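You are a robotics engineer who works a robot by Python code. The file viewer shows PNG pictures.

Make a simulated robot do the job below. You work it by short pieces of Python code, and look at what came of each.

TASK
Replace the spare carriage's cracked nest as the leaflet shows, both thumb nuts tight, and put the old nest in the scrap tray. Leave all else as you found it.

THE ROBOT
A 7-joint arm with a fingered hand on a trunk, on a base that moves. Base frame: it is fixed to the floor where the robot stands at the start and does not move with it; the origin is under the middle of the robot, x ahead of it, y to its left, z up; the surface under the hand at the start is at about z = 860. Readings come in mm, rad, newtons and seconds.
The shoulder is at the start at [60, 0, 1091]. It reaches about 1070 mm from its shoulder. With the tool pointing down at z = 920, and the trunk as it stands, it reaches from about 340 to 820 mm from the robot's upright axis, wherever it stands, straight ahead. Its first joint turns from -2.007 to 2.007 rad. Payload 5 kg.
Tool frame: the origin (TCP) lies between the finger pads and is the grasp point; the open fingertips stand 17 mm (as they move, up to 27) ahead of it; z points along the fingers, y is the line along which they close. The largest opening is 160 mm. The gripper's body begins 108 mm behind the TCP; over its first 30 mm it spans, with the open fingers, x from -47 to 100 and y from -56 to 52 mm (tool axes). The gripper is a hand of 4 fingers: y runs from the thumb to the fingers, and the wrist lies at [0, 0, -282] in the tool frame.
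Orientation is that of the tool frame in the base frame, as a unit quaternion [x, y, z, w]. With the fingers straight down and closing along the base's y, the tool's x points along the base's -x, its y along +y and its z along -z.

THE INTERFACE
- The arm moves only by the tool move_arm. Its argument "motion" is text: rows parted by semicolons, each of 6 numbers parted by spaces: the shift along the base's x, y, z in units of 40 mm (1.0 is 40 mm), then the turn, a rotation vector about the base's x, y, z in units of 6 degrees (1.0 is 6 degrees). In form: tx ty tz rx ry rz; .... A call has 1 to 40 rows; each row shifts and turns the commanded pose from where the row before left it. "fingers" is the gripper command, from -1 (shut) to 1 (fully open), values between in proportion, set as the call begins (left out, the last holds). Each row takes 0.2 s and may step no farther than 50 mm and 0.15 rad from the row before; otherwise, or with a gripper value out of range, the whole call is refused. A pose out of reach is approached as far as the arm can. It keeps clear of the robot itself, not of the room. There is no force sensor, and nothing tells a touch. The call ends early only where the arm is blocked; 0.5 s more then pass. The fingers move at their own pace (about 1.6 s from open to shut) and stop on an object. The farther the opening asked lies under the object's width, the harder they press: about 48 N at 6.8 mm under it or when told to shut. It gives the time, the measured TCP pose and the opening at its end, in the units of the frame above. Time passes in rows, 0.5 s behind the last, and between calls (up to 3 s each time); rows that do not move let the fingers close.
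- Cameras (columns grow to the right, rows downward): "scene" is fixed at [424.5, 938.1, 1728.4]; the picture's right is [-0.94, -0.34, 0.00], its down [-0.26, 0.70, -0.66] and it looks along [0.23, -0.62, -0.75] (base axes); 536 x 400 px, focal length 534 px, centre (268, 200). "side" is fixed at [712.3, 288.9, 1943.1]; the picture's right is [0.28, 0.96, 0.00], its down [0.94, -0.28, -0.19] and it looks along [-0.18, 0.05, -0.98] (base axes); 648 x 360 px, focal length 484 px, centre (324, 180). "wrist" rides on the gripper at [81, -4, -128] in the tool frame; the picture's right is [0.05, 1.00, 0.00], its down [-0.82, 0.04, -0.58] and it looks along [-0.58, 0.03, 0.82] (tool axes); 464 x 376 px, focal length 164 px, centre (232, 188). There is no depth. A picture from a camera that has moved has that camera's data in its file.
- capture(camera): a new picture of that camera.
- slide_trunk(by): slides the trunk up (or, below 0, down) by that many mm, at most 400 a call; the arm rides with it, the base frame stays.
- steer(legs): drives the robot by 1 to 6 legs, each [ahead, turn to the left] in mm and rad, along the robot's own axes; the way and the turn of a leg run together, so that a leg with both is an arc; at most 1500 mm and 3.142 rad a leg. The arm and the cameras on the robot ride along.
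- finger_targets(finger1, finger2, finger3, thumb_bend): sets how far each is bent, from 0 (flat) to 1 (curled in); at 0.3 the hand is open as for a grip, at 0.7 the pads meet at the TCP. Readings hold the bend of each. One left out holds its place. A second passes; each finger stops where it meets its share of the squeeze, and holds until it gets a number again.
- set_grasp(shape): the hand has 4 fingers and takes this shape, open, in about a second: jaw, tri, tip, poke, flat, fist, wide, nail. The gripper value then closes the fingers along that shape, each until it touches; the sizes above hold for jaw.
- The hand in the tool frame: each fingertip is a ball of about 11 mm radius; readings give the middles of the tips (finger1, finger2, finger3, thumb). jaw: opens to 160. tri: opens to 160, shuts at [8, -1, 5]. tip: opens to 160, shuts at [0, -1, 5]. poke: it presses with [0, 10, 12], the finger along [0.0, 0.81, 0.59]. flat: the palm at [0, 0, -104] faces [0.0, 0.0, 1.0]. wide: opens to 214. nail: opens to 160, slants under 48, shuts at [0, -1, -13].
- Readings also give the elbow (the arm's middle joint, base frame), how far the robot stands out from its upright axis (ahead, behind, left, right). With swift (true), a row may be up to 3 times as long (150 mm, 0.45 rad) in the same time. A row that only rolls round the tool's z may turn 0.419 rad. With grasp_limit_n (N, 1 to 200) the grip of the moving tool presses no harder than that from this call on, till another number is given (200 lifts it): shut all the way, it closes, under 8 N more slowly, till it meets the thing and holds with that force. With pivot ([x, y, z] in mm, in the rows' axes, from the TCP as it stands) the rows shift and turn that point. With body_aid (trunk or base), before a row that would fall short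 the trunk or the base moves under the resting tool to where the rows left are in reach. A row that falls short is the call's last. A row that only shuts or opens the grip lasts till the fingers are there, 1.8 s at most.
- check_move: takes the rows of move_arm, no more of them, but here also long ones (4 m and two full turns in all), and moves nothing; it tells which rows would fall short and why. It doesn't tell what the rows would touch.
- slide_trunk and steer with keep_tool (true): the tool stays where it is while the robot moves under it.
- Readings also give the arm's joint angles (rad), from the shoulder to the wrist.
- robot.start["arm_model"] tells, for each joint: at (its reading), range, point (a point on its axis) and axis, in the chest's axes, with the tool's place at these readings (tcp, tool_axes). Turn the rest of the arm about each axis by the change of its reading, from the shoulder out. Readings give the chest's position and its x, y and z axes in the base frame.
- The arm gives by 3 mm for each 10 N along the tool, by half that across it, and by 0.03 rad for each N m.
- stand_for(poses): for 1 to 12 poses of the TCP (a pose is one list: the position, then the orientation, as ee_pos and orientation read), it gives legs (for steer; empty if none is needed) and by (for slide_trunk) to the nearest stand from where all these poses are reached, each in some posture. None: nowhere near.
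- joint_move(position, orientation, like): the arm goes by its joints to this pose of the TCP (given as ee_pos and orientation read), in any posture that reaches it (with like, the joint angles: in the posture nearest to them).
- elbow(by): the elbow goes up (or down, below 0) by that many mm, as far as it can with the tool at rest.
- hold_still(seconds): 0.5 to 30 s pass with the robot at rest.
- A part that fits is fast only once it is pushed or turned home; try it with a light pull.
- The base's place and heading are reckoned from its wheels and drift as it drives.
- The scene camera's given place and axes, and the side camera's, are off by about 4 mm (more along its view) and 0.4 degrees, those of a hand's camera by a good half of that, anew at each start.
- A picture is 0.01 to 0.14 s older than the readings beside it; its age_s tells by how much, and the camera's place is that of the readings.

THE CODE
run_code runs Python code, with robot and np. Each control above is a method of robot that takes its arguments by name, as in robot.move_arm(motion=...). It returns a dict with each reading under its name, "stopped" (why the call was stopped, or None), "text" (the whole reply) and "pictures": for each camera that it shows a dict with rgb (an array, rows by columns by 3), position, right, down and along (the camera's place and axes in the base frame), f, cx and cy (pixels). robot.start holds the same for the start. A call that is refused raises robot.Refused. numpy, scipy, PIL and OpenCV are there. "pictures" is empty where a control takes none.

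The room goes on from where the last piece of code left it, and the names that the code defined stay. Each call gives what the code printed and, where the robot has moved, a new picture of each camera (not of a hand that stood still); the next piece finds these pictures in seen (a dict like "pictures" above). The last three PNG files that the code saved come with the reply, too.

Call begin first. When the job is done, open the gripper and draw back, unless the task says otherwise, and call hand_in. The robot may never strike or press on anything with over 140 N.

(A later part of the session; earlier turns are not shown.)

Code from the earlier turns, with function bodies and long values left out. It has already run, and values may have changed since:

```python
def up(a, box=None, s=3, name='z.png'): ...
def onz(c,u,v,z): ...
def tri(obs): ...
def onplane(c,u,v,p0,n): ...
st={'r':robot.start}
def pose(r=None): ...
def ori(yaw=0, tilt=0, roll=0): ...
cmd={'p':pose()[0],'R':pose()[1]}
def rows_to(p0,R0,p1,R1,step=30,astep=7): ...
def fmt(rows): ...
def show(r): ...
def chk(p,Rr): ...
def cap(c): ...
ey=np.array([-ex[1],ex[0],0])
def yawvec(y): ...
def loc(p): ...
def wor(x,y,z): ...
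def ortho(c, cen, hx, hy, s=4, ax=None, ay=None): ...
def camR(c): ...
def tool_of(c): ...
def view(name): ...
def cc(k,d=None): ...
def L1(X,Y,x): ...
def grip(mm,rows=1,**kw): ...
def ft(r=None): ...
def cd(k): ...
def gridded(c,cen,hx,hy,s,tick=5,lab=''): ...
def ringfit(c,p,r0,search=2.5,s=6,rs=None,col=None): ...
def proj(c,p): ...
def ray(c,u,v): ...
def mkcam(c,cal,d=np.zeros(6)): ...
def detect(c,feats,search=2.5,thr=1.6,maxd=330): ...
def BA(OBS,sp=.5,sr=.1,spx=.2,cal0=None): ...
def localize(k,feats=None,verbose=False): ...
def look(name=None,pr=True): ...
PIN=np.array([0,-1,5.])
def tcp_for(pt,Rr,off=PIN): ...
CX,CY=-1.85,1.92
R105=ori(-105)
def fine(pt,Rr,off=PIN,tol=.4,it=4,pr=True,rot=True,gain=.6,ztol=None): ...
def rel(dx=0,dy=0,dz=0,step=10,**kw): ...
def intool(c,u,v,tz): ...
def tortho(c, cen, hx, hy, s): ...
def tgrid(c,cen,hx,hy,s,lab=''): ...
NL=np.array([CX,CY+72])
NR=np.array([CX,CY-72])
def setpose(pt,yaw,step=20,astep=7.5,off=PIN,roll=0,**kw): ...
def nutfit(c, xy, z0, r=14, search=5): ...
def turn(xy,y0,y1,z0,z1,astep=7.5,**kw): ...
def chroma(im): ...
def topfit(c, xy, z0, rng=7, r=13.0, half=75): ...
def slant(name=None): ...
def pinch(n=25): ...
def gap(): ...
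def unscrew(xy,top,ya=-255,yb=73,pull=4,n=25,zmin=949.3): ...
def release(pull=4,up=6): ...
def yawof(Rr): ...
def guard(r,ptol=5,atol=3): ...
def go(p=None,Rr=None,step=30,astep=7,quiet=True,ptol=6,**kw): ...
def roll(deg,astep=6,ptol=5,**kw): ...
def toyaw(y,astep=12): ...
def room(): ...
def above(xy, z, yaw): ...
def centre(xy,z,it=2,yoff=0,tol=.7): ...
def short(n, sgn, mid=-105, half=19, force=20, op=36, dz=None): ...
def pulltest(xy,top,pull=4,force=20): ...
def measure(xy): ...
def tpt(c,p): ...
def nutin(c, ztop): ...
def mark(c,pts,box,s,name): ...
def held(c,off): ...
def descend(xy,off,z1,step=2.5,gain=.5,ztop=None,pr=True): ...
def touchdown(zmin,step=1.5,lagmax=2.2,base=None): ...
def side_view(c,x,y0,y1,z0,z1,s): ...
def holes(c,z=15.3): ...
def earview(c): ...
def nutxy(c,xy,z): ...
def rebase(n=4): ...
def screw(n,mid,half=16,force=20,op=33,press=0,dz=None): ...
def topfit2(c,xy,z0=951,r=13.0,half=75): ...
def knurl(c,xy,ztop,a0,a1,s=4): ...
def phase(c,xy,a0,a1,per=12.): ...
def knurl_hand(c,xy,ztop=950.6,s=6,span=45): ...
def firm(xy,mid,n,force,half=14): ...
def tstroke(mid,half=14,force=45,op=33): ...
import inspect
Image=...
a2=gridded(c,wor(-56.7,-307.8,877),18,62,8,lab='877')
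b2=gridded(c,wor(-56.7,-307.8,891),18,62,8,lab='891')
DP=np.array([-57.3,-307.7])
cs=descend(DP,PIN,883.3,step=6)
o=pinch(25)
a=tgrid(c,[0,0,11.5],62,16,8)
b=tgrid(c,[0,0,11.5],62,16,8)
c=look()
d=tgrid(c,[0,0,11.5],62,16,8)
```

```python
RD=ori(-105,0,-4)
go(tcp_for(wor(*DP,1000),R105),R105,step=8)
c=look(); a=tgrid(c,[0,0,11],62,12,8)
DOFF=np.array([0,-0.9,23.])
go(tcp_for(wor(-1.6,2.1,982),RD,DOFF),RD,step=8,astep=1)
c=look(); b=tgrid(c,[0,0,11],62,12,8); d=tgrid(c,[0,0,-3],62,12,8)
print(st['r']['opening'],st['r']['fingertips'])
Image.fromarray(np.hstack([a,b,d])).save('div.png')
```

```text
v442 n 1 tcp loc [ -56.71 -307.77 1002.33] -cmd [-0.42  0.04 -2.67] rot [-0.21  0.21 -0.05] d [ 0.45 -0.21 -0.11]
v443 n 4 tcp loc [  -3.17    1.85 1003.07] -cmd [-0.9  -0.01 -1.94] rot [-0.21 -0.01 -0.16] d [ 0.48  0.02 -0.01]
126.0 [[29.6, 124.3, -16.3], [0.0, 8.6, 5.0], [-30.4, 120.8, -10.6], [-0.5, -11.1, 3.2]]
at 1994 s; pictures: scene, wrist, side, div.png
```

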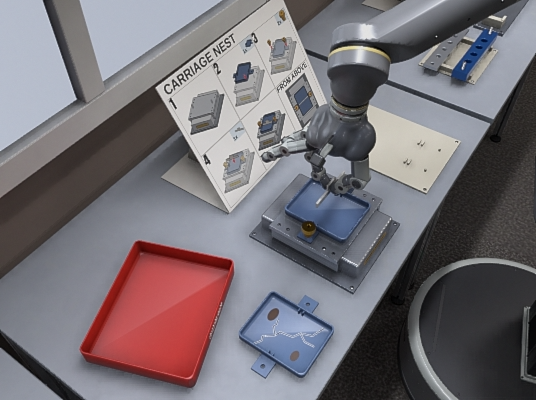

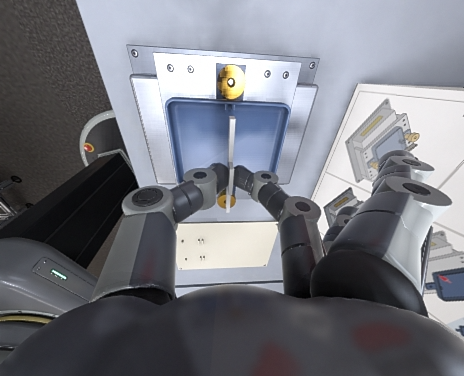

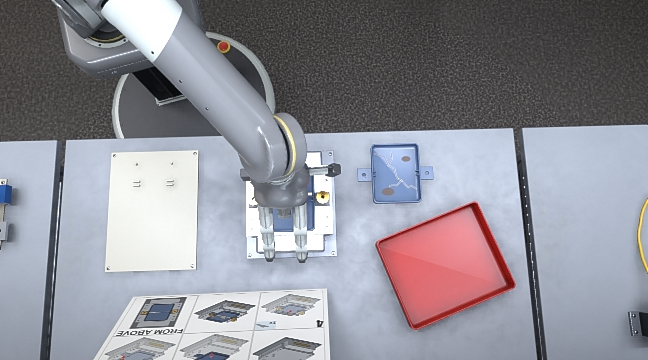

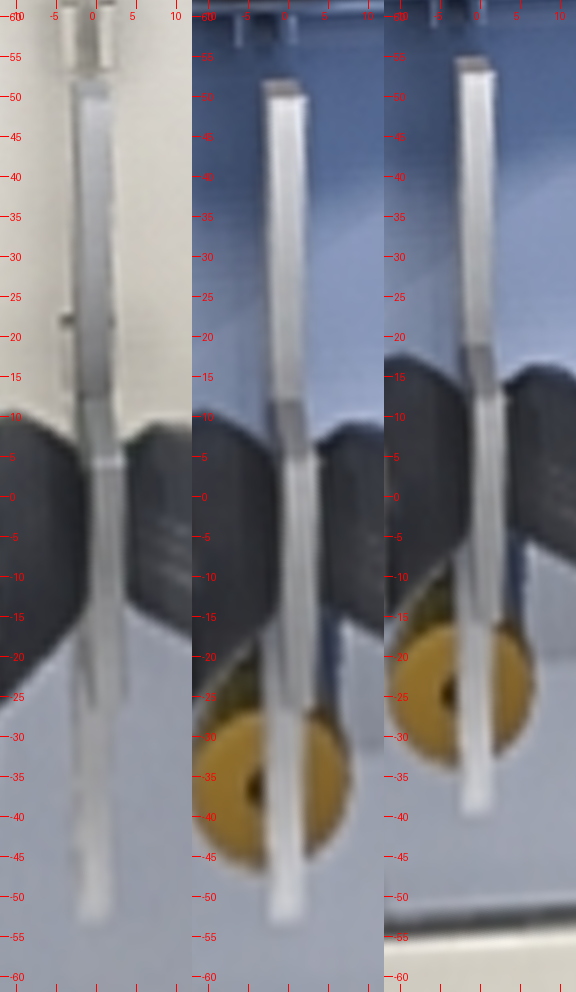

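```python
RD=ori(-105.3,0,-4.4); DOFF=np.array([-0.4,-1.2,21.2])
SP=np.array([-1.6,2.1])
go(tcp_for(wor(*SP,958),RD,DOFF),RD,step=5,astep=1)
c=fine(wor(*SP,956),RD,DOFF,tol=.4,it=3)
cs=descend(SP,DOFF,941,step=5)
c=cs[-1]
def divview(c):
    pts=[tpt(c,DOFF+np.array([s*50.25,0,0])) for s in (1,-1)]
    print('bottom ends',[loc(p) for p in pts],'rot',np.degrees((c['tR']*RD.inv()).as_rotvec()))
    zt=loc(held(c,DOFF))[2]+12
    a=gridded(c,wor(CX,CY,938),12,62,9,tick=2,lab='938'); b=gridded(c,wor(CX,CY,zt),12,62,9,tick=2,lab='%.1f'%zt)
    return np.vstack([a,b])
Image.fromarray(divview(c)).save('div.png')
```

```text
v444 err(ex,ey,z) [-0.61  0.18  0.37] rot [ 0.03 -0.26  0.32]
  v445 err(ex,ey,z) [1.15 0.16 0.42] rot [ 0.15 -0.21  0.37]
  v446 err(ex,ey,z) [-0.39 -0.02 -0.89] rot [ 0.22 -0.32  0.35]
  v447 err(ex,ey,z) [-0.13 -0.03 -0.77] rot [ 0.18 -0.31  0.34]
  z 956.8 (cmd 957.9) err [-0.12 -0.03] 
  z 951.4 (cmd 952.9) err [-0.56  0.68] 
  z 945.0 (cmd 947.9) err [-0.08 -0.26] 
  z 941.7 (cmd 943.9) err [ 0.57 -0.15] 
  z 941.0 (cmd 942.9) err [-0.79 -0.21] 
bottom ends [array([-710.11, -950.56,  910.19]), array([ -711.33, -1050.81,   903.24])] rot [-0.14  0.27 -0.36]
at 2000 s; pictures: scene, wrist, side, div.png
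```

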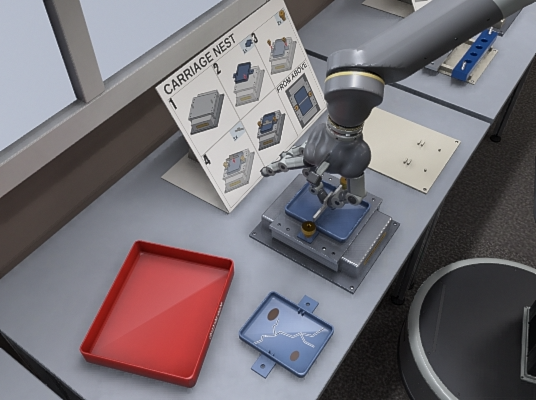

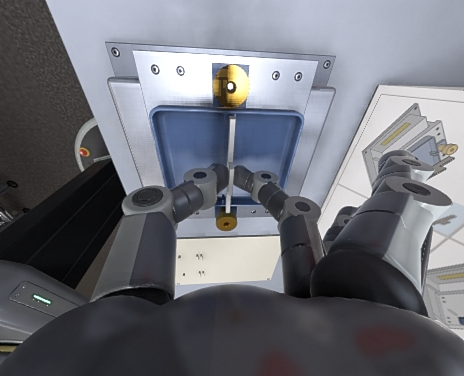

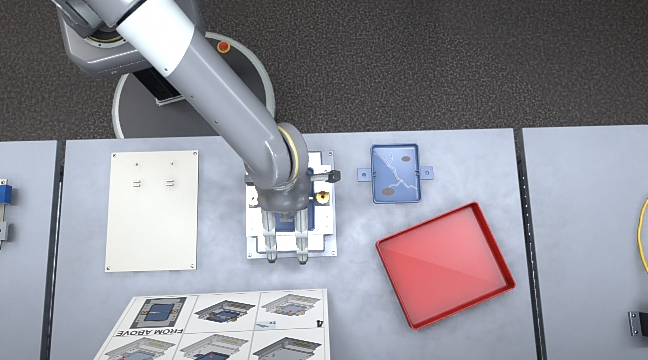

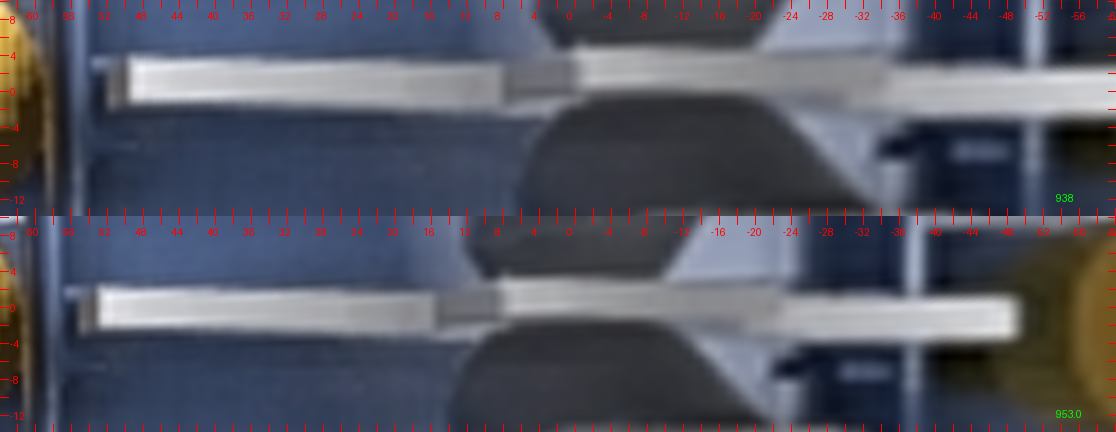

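```python
RD=ori(-105.0,0,-4.4)
p=cmd['p']+cmd['R'].apply(DOFF)
go(tcp_for(p+ey*0.2,RD,DOFF),RD,step=3,astep=1)
SP=np.array([-1.7,2.3])
cs=descend(SP,DOFF,934,step=1.8,gain=.5)
c=cs[-1]
def divview(c):
    zt=loc(held(c,DOFF))[2]+12
    a=gridded(c,wor(CX,CY,938),12,62,9,tick=2,lab='938'); b=gridded(c,wor(CX,CY,zt),12,62,9,tick=2,lab='%.1f'%zt)
    return np.vstack([a,b])
Image.fromarray(divview(c)).save('div.png')
Image.fromarray(np.hstack([tgrid(cc,[0,0,11],62,12,8) for cc in (cs[0],cs[-1])])).save('div2.png')
```

```text
z 940.5 (cmd 942.9) err [-0.31  0.16] 
  z 938.8 (cmd 941.1) err [-0.44 -0.22] 
  z 937.4 (cmd 939.3) err [0.15 0.  ] 
  z 934.8 (cmd 937.5) err [-0.14 -0.64] 
  z 934.0 (cmd 936.5) err [-0.7   0.13]
at 2002 s; pictures: scene, wrist, side, div.png, div2.png
```

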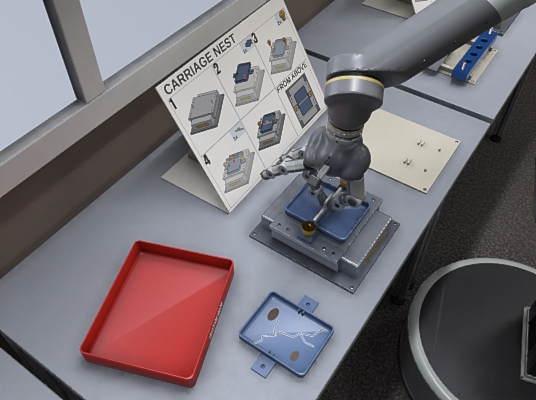

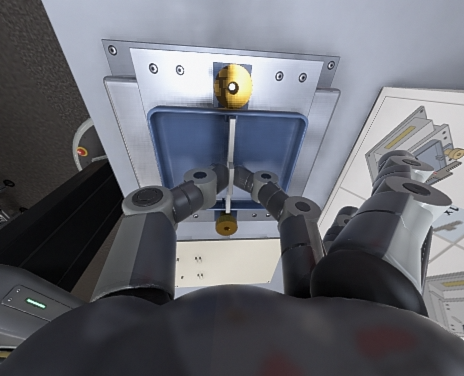

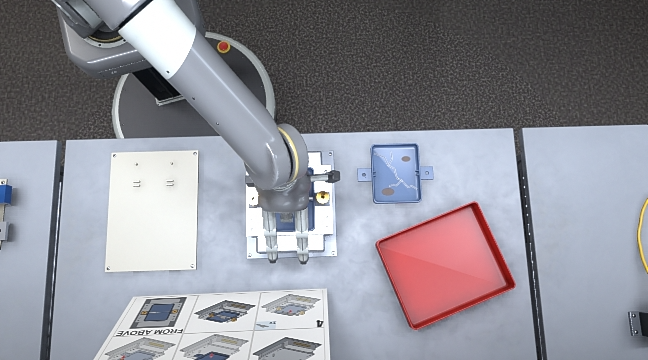

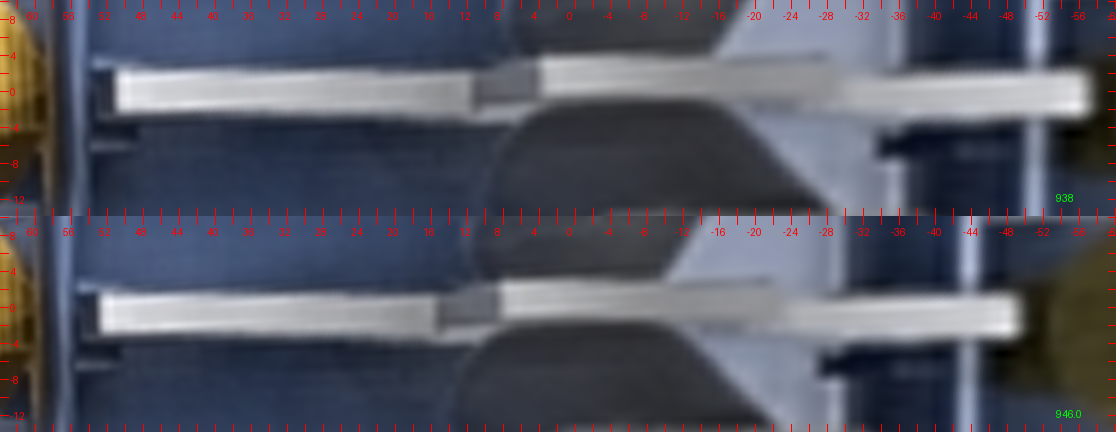

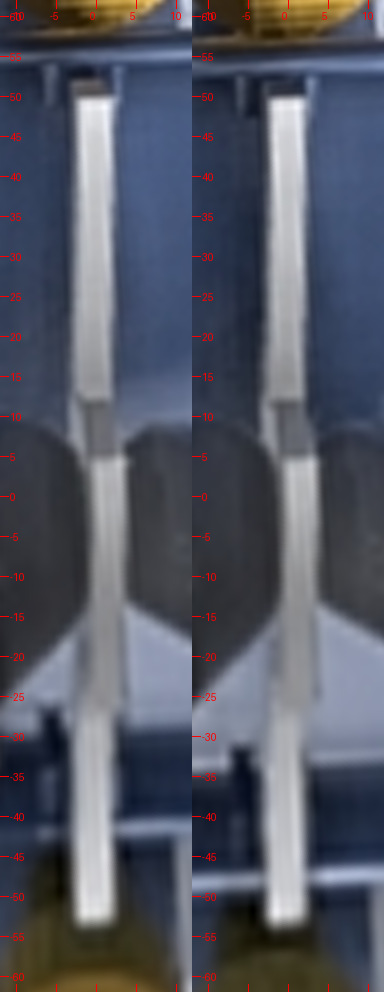

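```python
SP=np.array([-1.9,2.3])
cs=descend(SP,DOFF,926.2,step=1.8,gain=.4)
c=cs[-1]
Image.fromarray(divview(c)).save('div.png')
Image.fromarray(np.hstack([tgrid(cc,[0,0,11],62,12,8) for cc in (cs[0],cs[-2],cs[-1])])).save('div2.png')
print(st['r']['fingertips'])
```

```text
z 934.0 (cmd 936.5) err [-0.9   0.12] 
  z 932.6 (cmd 934.7) err [0.03 0.47] 
  z 930.9 (cmd 932.9) err [-0.09  0.07] 
  z 928.9 (cmd 931.1) err [-0.2  -0.25] 
  z 927.4 (cmd 929.3) err [-0.17 -0.39] 
  z 926.4 (cmd 928.1) err [0.26 0.05] 
[[29.6, 124.3, -16.3], [0.0, 8.6, 5.0], [-30.4, 120.8, -10.6], [-0.5, -11.1, 3.2]]
at 2005 s; pictures: scene, wrist, side, div.png, div2.png
```

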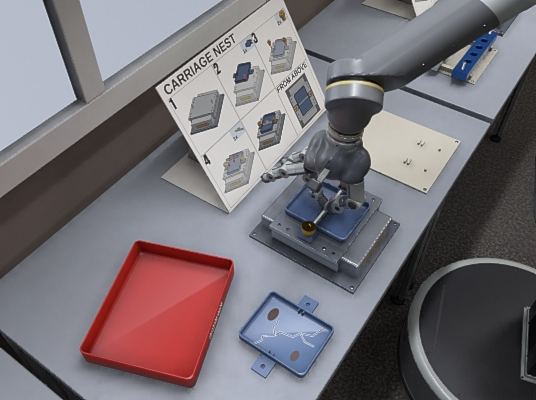

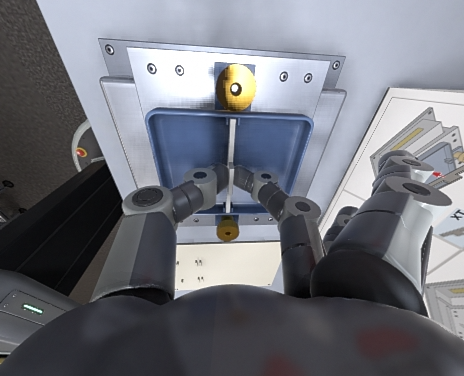

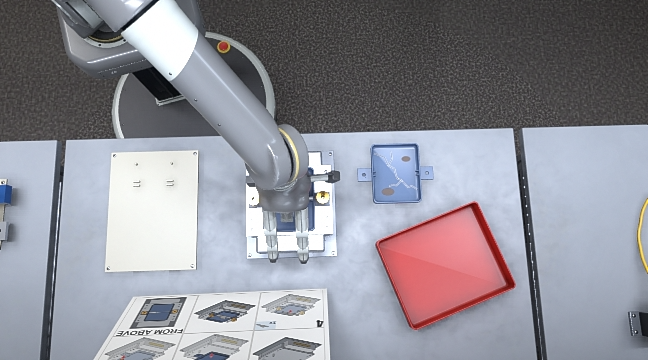

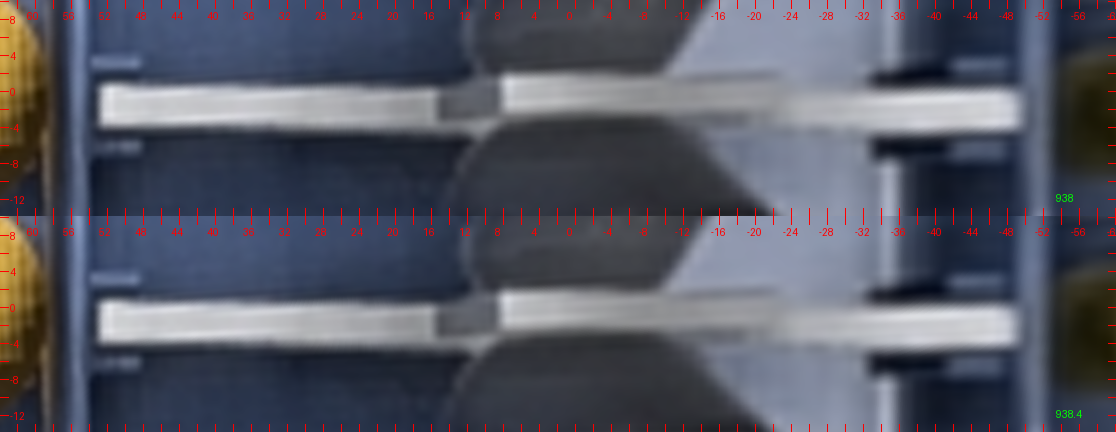

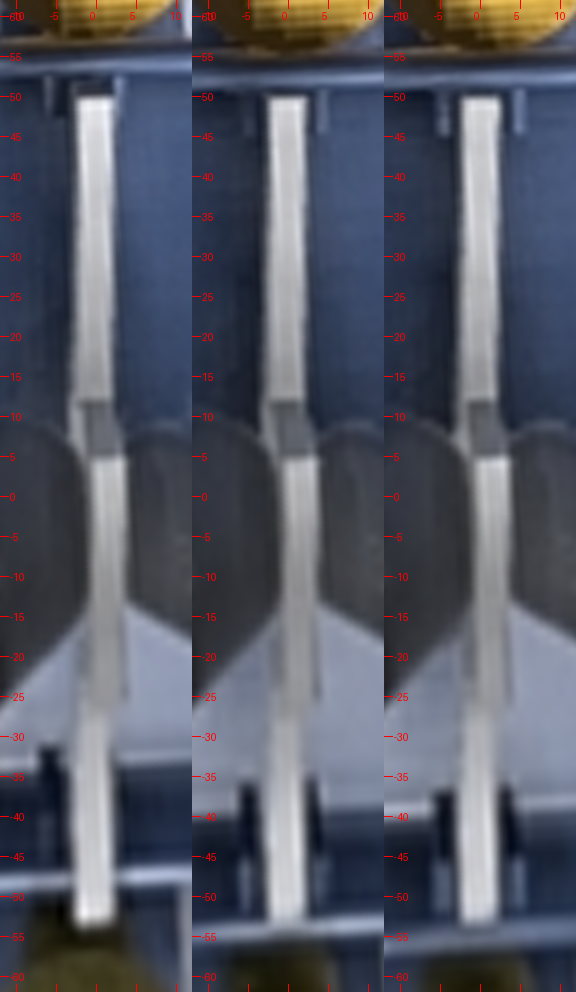

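```python
ims=[]
for i in range(3):
    rel(dz=-1.2); c=look(pr=False); print('cmd %.1f'%(cmd['p']+cmd['R'].apply(DOFF))[2],loc(held(c,DOFF))); ims.append(tgrid(c,[0,0,11],62,12,8))
rel(dz=1.2)
grip(22,rows=3,grasp_limit_n=20); print(st['r']['fingertips'])
c=look(); 
rel(dz=30,step=6)
grip(60)
go(wor(CX,CY,1010),R105,step=10)
c=look()
a=gridded(c,wor(CX,CY,938),12,62,9,tick=2,lab='938')
Image.fromarray(a).save('div.png'); Image.fromarray(np.hstack(ims)).save('div2.png')
```

```text
cmd 926.9 [ -1.84   1.69 925.09]
cmd 925.7 [ -1.85   1.88 925.02]
cmd 924.5 [ -1.84   1.98 924.88]
[[30.6, 125.2, -15.8], [0.6, 21.2, 6.5], [-30.7, 124.5, -14.9], [-0.1, -23.4, 4.3]]
v467 n 7 tcp loc [ -2.85   2.62 946.77] -cmd [ 0.07 -0.07 -0.17] rot [-0.03  0.47 -0.07] d [-0.09  0.29 -0.5 ]
v468 n 6 tcp loc [  -1.57    1.44 1008.46] -cmd [ 0.15 -0.54 -1.54] rot [-0.39 -0.01 -0.11] d [-0.16 -0.44 -0.56]
at 2012 s; pictures: scene, wrist, side, div.png, div2.png
```

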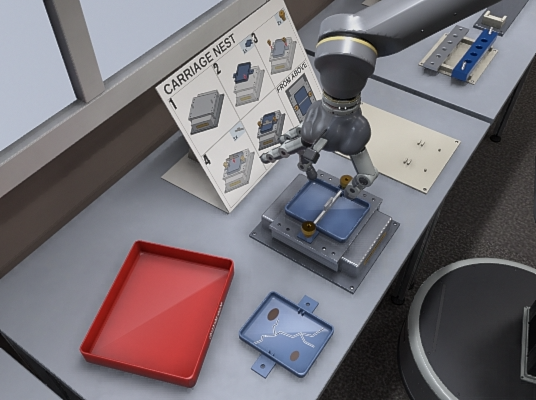

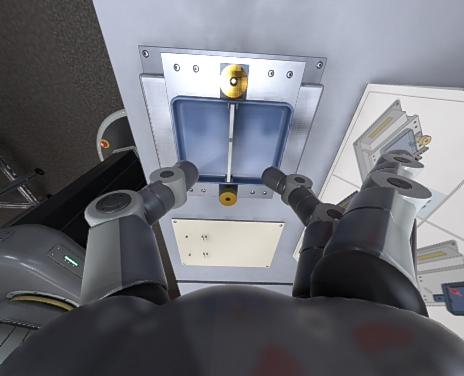

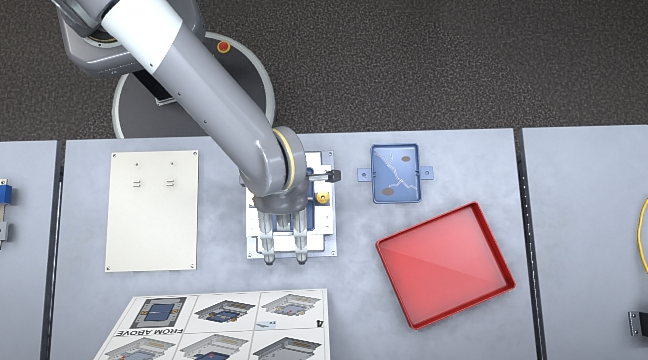

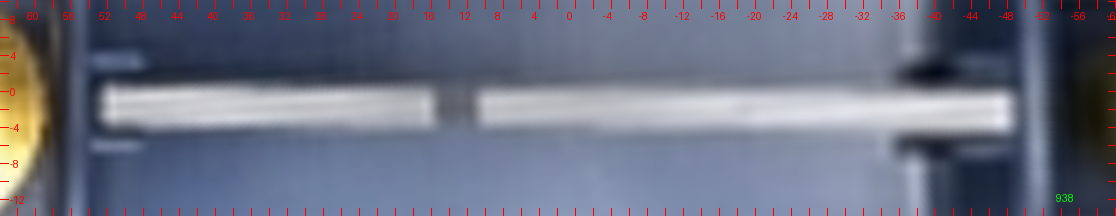

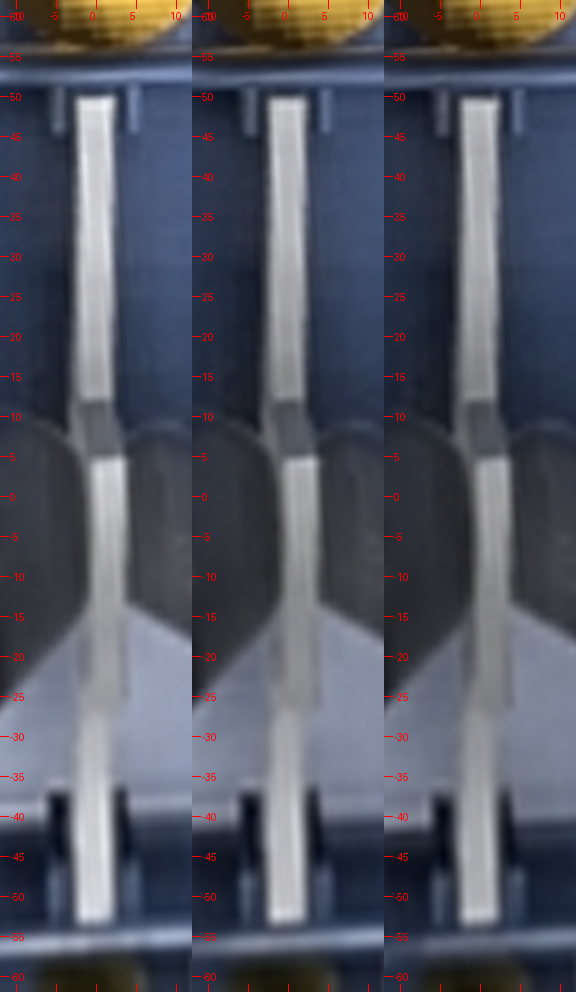

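```python
toyaw(-15)
c=slant()
l=[(wor(-1.3,52.5,937.7),(255,0,0)),(wor(-1.85,-48,937.7),(255,0,0)),(wor(-1.6,15.7,952),(0,255,0)),(wor(-1.6,-11.3,952),(0,255,0)),(wor(*NL,950.6),(255,0,255)),(wor(*NR,950.5),(255,0,255))]
pp=np.array([proj(c,p) for p,_ in l]); print(pp)
x0,y0=pp.min(0)-[30,45]; x1,y1=pp.max(0)+[30,60]
mark(c,l,(int(x0),int(y0),int(x1),int(y1)),6,'slant.png')
go(wor(0,0,1015),ori(-15))
```

```text
v469 n 5 tcp loc [  10.71   -0.12 1009.11] -cmd [ 0.65 -0.3  -2.89] rot [-0.11 -0.17  0.  ] d [ 0.28 -0.97  0.4 ]
[[287.66 107.46]
 [182.64 100.75]
 [249.62 117.82]
 [220.74 116.16]
 [310.92 119.88]
 [156.94 110.91]]
at 2018 s; pictures: scene, wrist, side, slant.png
```

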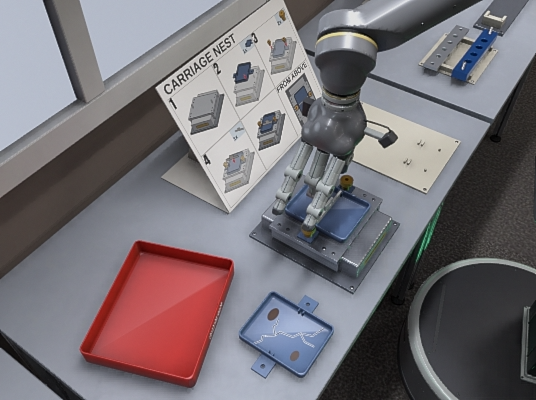

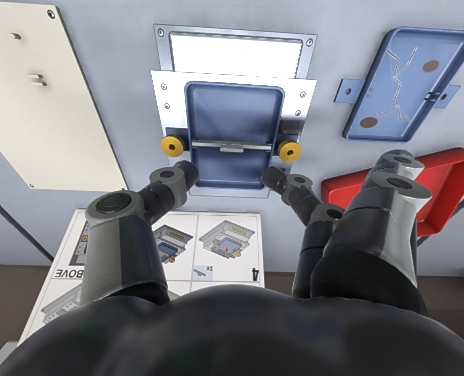

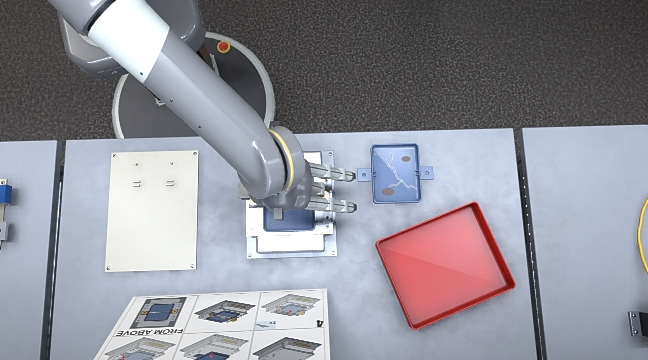

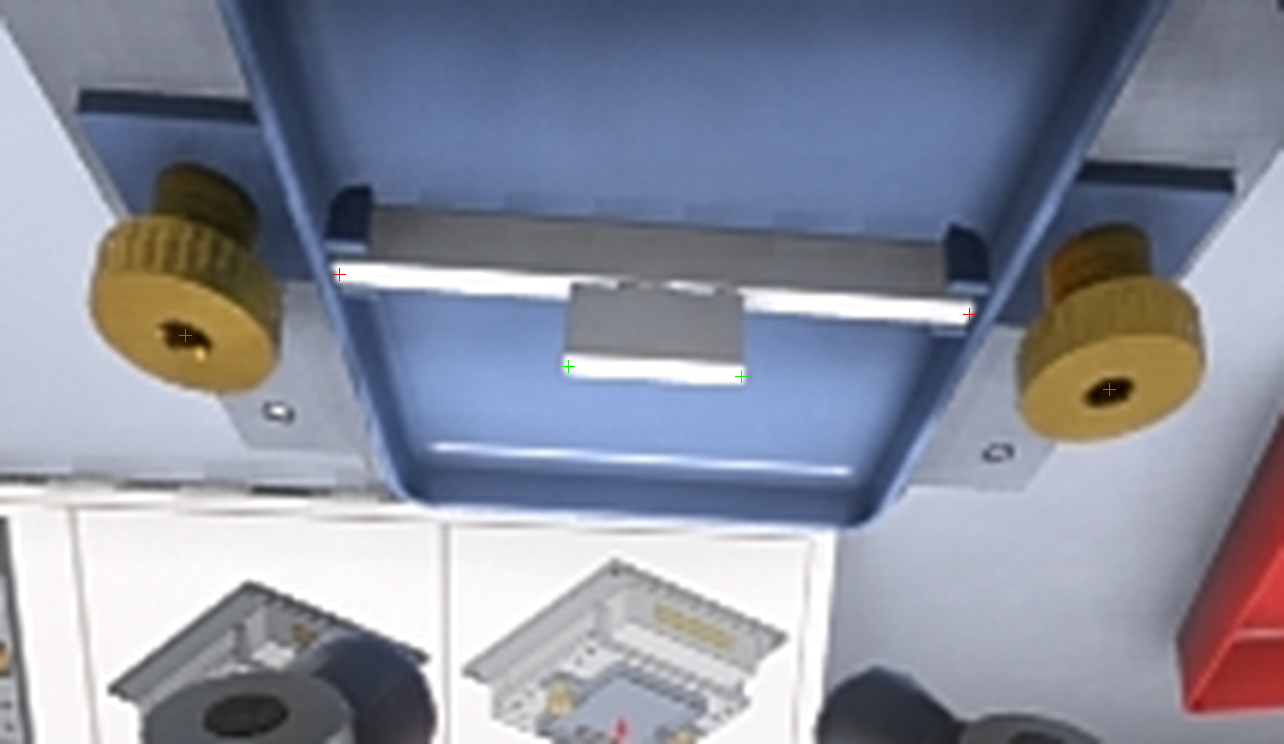

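```python
print([ (k,robot.start[k]) for k in robot.start if 'stand' in k or 'joint' in k or 'elbow' in k])
go(wor(-40,200,1090),ori(-15),step=20)
c1=look()
up(c1['rgb'],(0,0,464,376),2,'w1.png')
toyaw(-105); toyaw(-165)
print(chk(cmd['p'],ori(-165,25)))
print(st['r']['text'])
c2=cap('wrist'); up(c2['rgb'],(0,0,464,376),2,'w2.png')
```

```text
[('joint angles', [-0.131, 0.159, 0.04, 1.719, -0.443, 1.503, -1.834]), ('elbow', [159.2, 11.3, 1467.2]), ('stands out', [595.0, 302.0, 345.0, 345.0])]
v470 n 0 tcp loc [ -38.14  198.15 1087.91] -cmd [ 1.32 -2.27 -2.09] rot [-0.16 -0.11 -0.25] d [0. 0. 0.]
every row is in reach
fingertips at the last pose, as now bent (base frame): [[613.0, 346.0, 1113.0], [574.0, 423.0, 1082.0], [561.0, 332.0, 1088.0], [552.0, 503.0, 1084.0]]
None
time_s: 2023.5
ee_pos: [560.2, 462.3, 1086.6]
orientation: [0.992, 0.125, -0.004, 0.0]
opening: 59.1
shape: tip
bend: [0.01, 0.55, 0.01, 0.56]
fingertips: [[30.6, 125.2, -15.8], [-0.3, 41.0, 5.8], [-30.7, 124.5, -14.9], [0.7, -41.9, 4.1]]
joint angles: [-0.853, 0.742, -0.236, 0.895, -0.424, 1.85, 1.405]
elbow: [255.1, 213.5, 1349.1]
joints allow a turn about the tool's z of: [1.745, -4.538]
trunk travel left (down, up): [-700.0, 290.0]
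robot x, y, heading: [3.7, -2.1, 0.001]
stands out: [666.0, 302.0, 552.0, 345.0]
chest position: [0.1, 0.5, 1090.7]
chest axes: [[1.0, 0.0, -0.0002], [0.0, 1.0, -0.0004], [0.0002, 0.0004, 1.0]]
at 2023 s; pictures: scene, wrist, side, w1.png, w2.png
```

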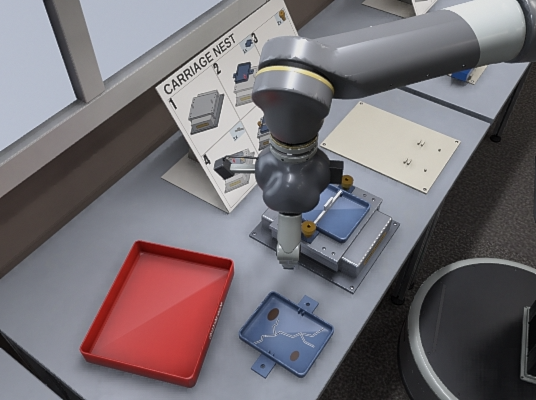

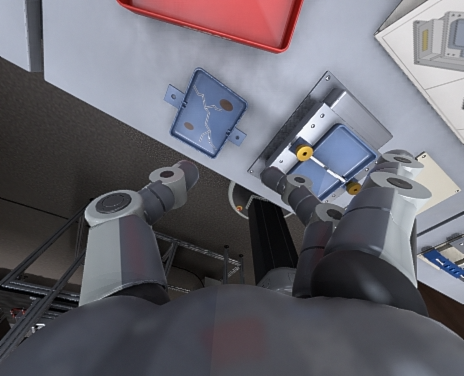

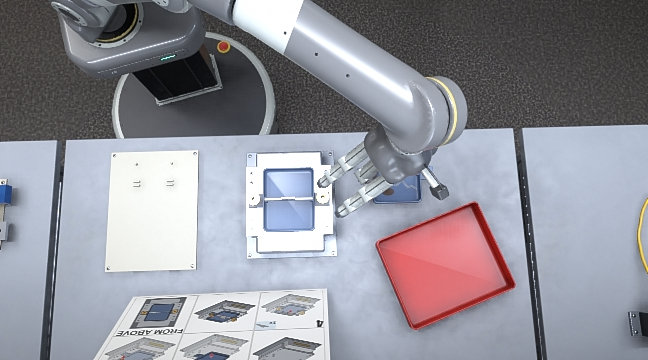

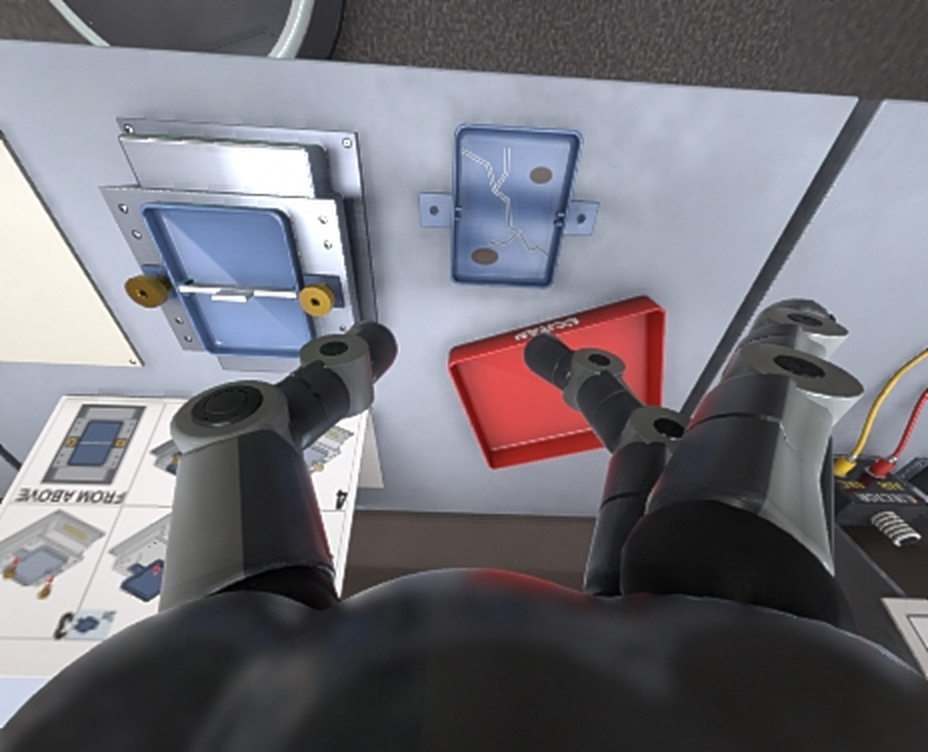

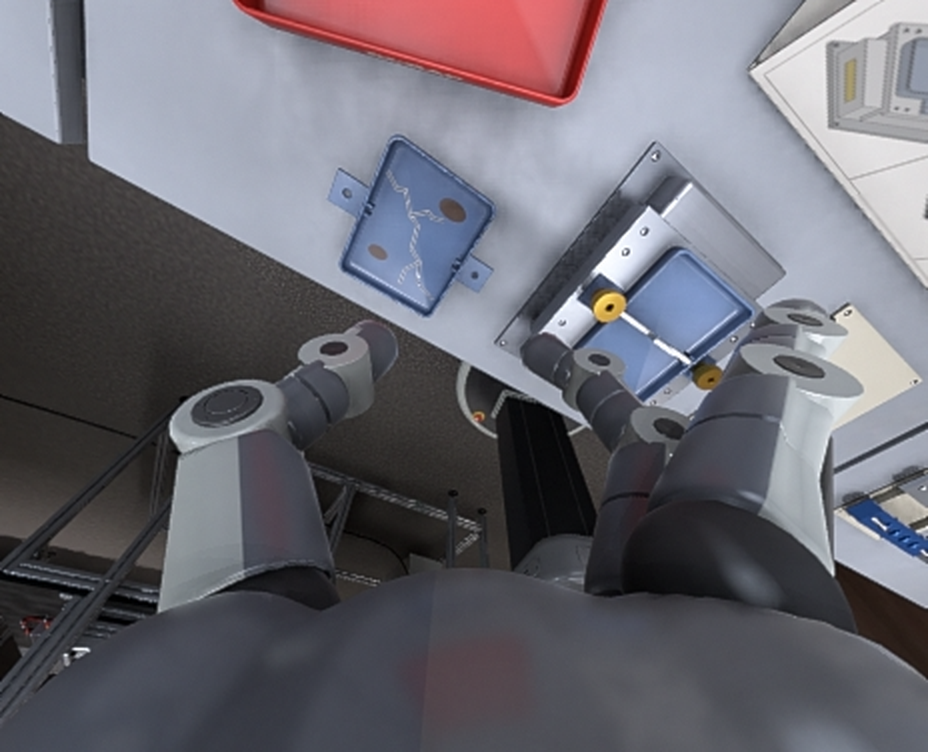

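```python
toyaw(-90); toyaw(-15)
go(wor(-120,130,1085),ori(-15),step=20)
s=cap('scene')
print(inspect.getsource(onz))
print('axis',loc(np.array([3.7,-2.1,0])))
for px in [(397,300),(495,138)]:
    print(px,loc(onz(s,px,0)))
up(s['rgb'],(330,100,536,400),4,'legs.png')
print(st['r']['text'])
```

```text
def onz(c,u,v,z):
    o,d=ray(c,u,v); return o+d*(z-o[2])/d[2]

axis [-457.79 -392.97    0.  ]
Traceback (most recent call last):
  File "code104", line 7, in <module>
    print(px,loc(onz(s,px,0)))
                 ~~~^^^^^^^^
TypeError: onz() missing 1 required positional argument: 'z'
at 2029 s; pictures: scene, wrist, side
```

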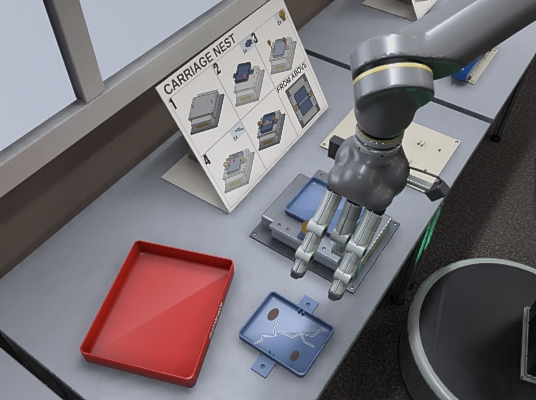

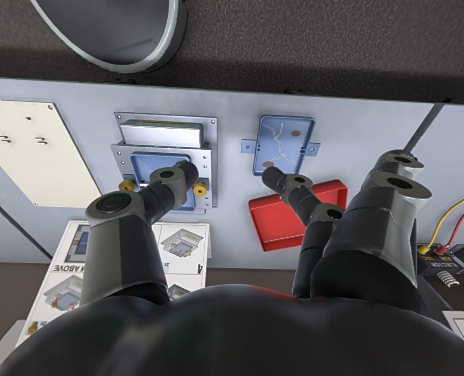

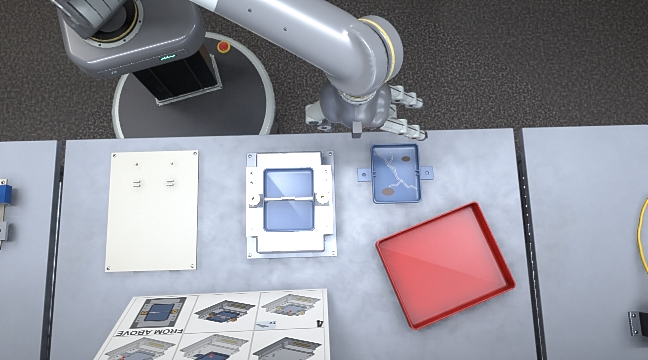

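```python
for px in [(397,300),(495,138)]:
    print(px,loc(onz(s,*px,0)))
up(s['rgb'],(330,100,536,400),4,'legs.png')
c=look()
Image.fromarray(gridded(c1,wor(-64.5,239.5,875),85,105,5,tick=5)).save('oldnest.png')
print(st['r']['text'])
w=cap('wrist'); 
for px in [(60,45),(110,72),(168,30),(186,10)]: print(px,[loc(onz(w,*px,z))[:2] for z in (0,250)])
```

```text
(397, 300) [ -90.8  -500.83    0.  ]
(495, 138) [  -81.51 -1587.47     0.  ]
v471 n 0 tcp loc [-117.85  129.72 1082.19] -cmd [ 2.   -0.83 -2.81] rot [ 0.11 -0.38 -0.22] d [0. 0. 0.]
time_s: 2028.8
ee_pos: [467.2, 413.6, 1082.5]
orientation: [0.132, 0.991, 0.002, 0.002]
opening: 59.1
shape: tip
bend: [0.01, 0.55, 0.01, 0.56]
fingertips: [[30.6, 125.2, -15.8], [-0.3, 41.0, 5.8], [-30.7, 124.5, -14.9], [0.7, -41.9, 4.1]]
joint angles: [-0.597, 0.417, 0.274, 1.433, -0.572, 1.55, -0.881]
elbow: [211.0, 117.5, 1426.3]
joints allow a turn about the tool's z of: [5.585, -2.269]
trunk travel left (down, up): [-700.0, 290.0]
robot x, y, heading: [3.7, -2.1, 0.001]
stands out: [543.0, 302.0, 560.0, 345.0]
chest position: [0.2, 0.3, 1090.7]
chest axes: [[1.0, 0.0, -0.0002], [0.0, 1.0, -0.0002], [0.0002, 0.0002, 1.0]]
(60, 45) [array([-270.53, -832.64]), array([-255.86, -634.6 ])]
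(110, 72) [array([-158.41, -602.24]), array([-166.91, -451.81])]
(168, 30) [array([-360.36, -221.48]), array([-327.12, -149.74])]
(186, 10) [array([-439.67, -116.52]), array([-390.04,  -66.48])]
at 2029 s; pictures: legs.png, oldnest.png
```

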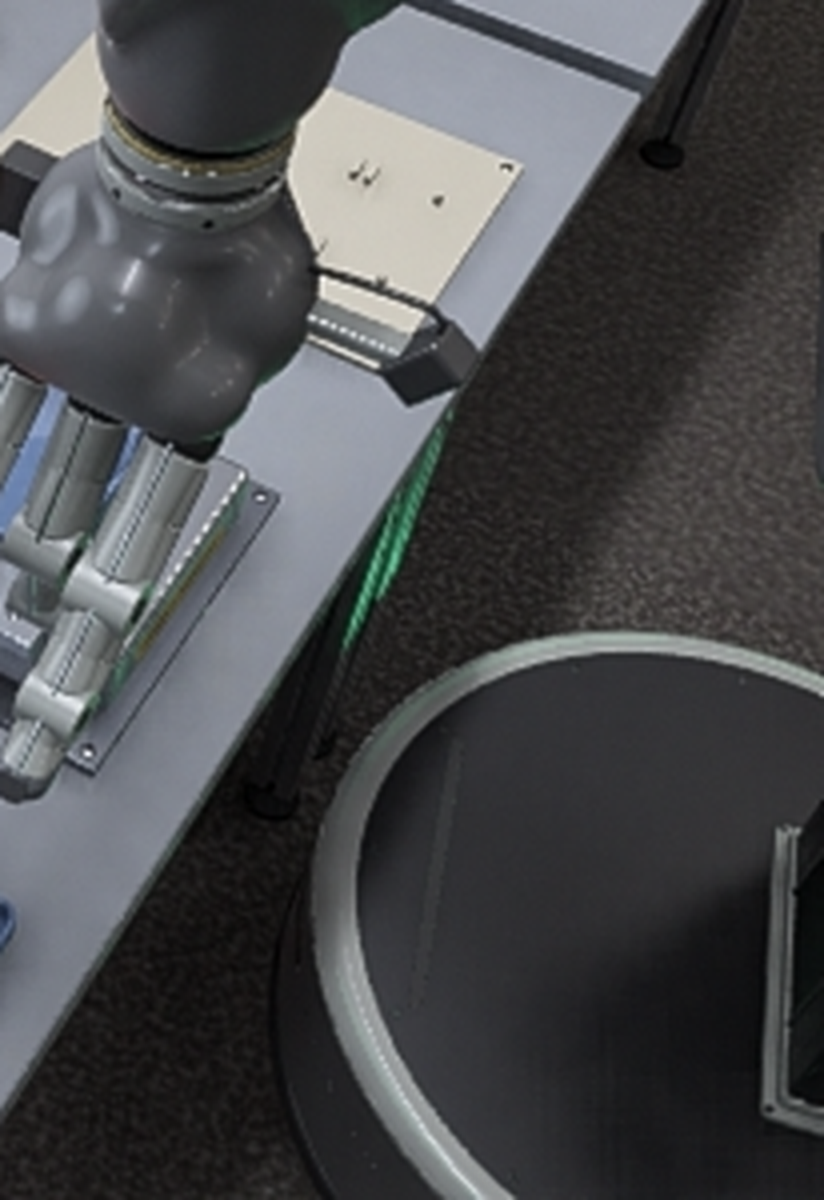

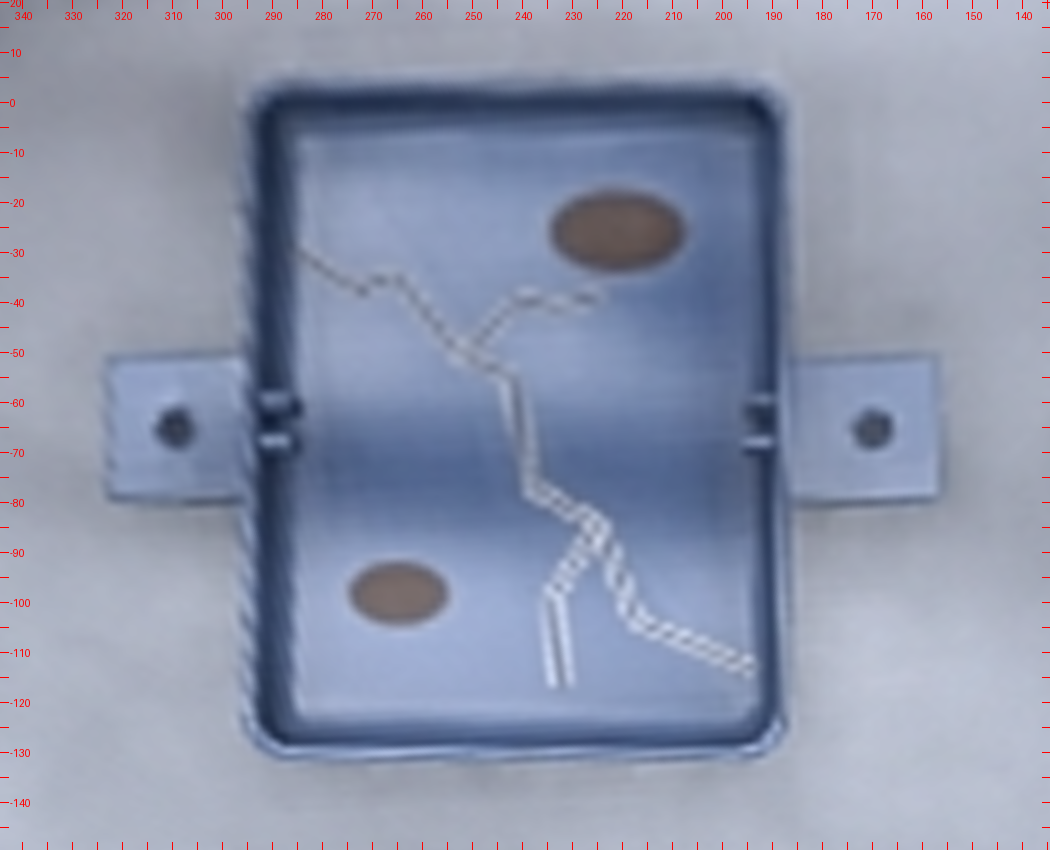

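```python
r=robot.steer(legs=[[-70,0],[0,float(np.radians(75))]],keep_tool=True); print(r['text'])
```

```text
time_s: 2041.7
ee_pos: [462.3, 420.2, 1082.6]
orientation: [0.127, 0.992, 0.001, 0.004]
opening: 59.1
shape: tip
bend: [0.01, 0.55, 0.01, 0.56]
fingertips: [[30.6, 125.2, -15.8], [-0.3, 41.0, 5.8], [-30.7, 124.5, -14.9], [0.7, -41.9, 4.1]]
joint angles: [0.569, 0.562, -0.225, 1.206, -0.379, 1.651, -1.276]
elbow: [121.9, 213.0, 1399.5]
trunk travel left (down, up): [-700.0, 290.0]
robot x, y, heading: [-70.8, 4.2, 1.322]
stands out: [679.0, 302.0, 345.0, 468.0]
chest position: [-71.0, 0.5, 1090.5]
chest axes: [[0.2476, 0.9689, 0.0], [-0.9689, 0.2476, 0.0002], [0.0002, -0.0001, 1.0]]
at 2042 s; pictures: scene, wrist, side
```

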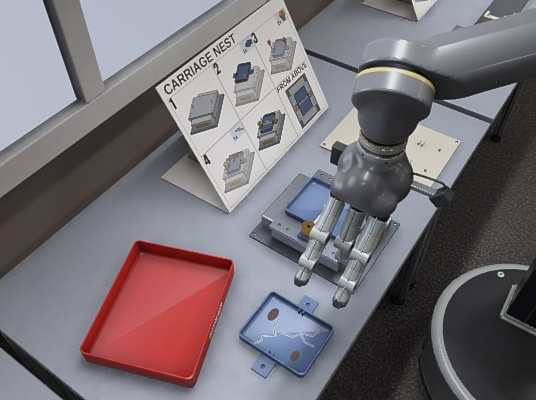

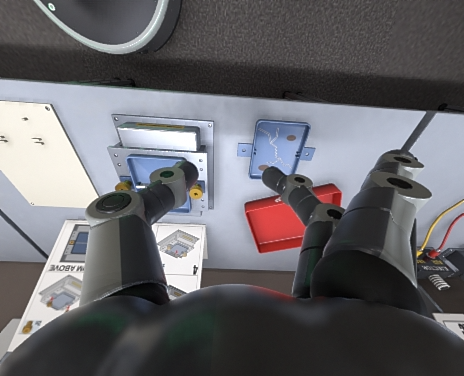

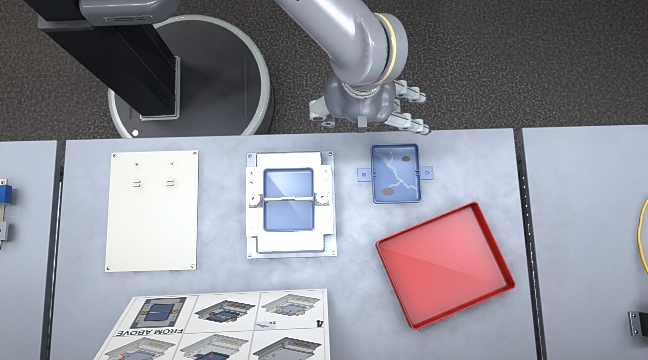

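```python
r=robot.steer(legs=[[400,0]],keep_tool=True); print(r['stopped'],r['robot x, y, heading'],r['ee_pos'],r['joint angles'])
if not r['stopped']:
    r=robot.steer(legs=[[0,-float(r['robot x, y, heading'][2])]],keep_tool=True); print(r['text'])
```

```text
None [26.1, 388.5, 1.322] [461.4, 420.9, 1081.7] [0.899, 0.002, -0.483, 1.96, -0.391, 1.384, -1.772]
time_s: 2061.4
ee_pos: [463.3, 424.0, 1083.6]
orientation: [0.125, 0.992, -0.001, 0.005]
opening: 59.1
shape: tip
bend: [0.01, 0.55, 0.01, 0.56]
fingertips: [[30.6, 125.2, -15.8], [-0.3, 41.0, 5.8], [-30.7, 124.5, -14.9], [0.7, -41.9, 4.1]]
joint angles: [0.154, -0.115, 0.227, 2.079, -0.365, 1.377, -1.642]
elbow: [81.2, 399.1, 1480.6]
trunk travel left (down, up): [-700.0, 290.0]
robot x, y, heading: [27.1, 389.3, 0.009]
stands out: [510.0, 302.0, 345.0, 345.0]
chest position: [26.9, 389.0, 1091.5]
chest axes: [[1.0, 0.0065, 0.0], [-0.0065, 1.0, -0.0002], [0.0, 0.0002, 1.0]]
at 2061 s; pictures: scene, wrist, side
```

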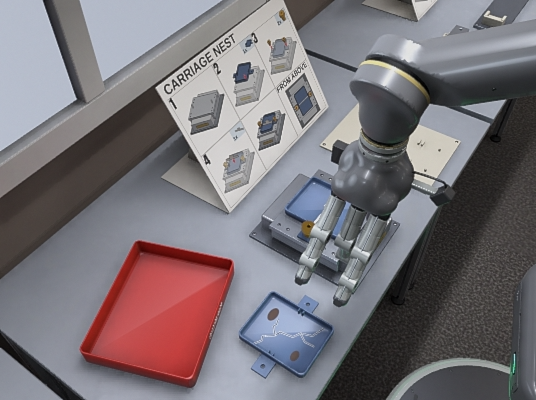

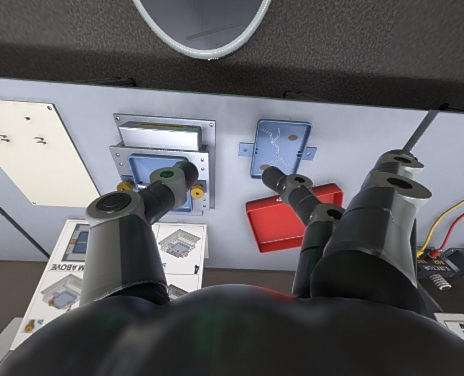

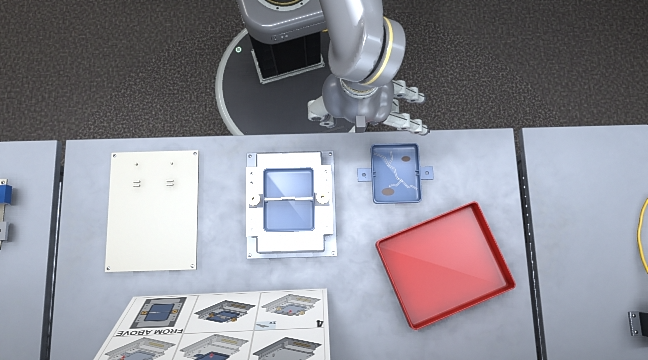

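```python
r=robot.move_arm(motion='0 0 0 0 0 0'); print(r['ee_pos'],r['orientation'])
```

```text
[463.3, 423.9, 1083.7] [0.125, 0.992, -0.001, 0.005]
at 2062 s; pictures: scene, wrist, side
```

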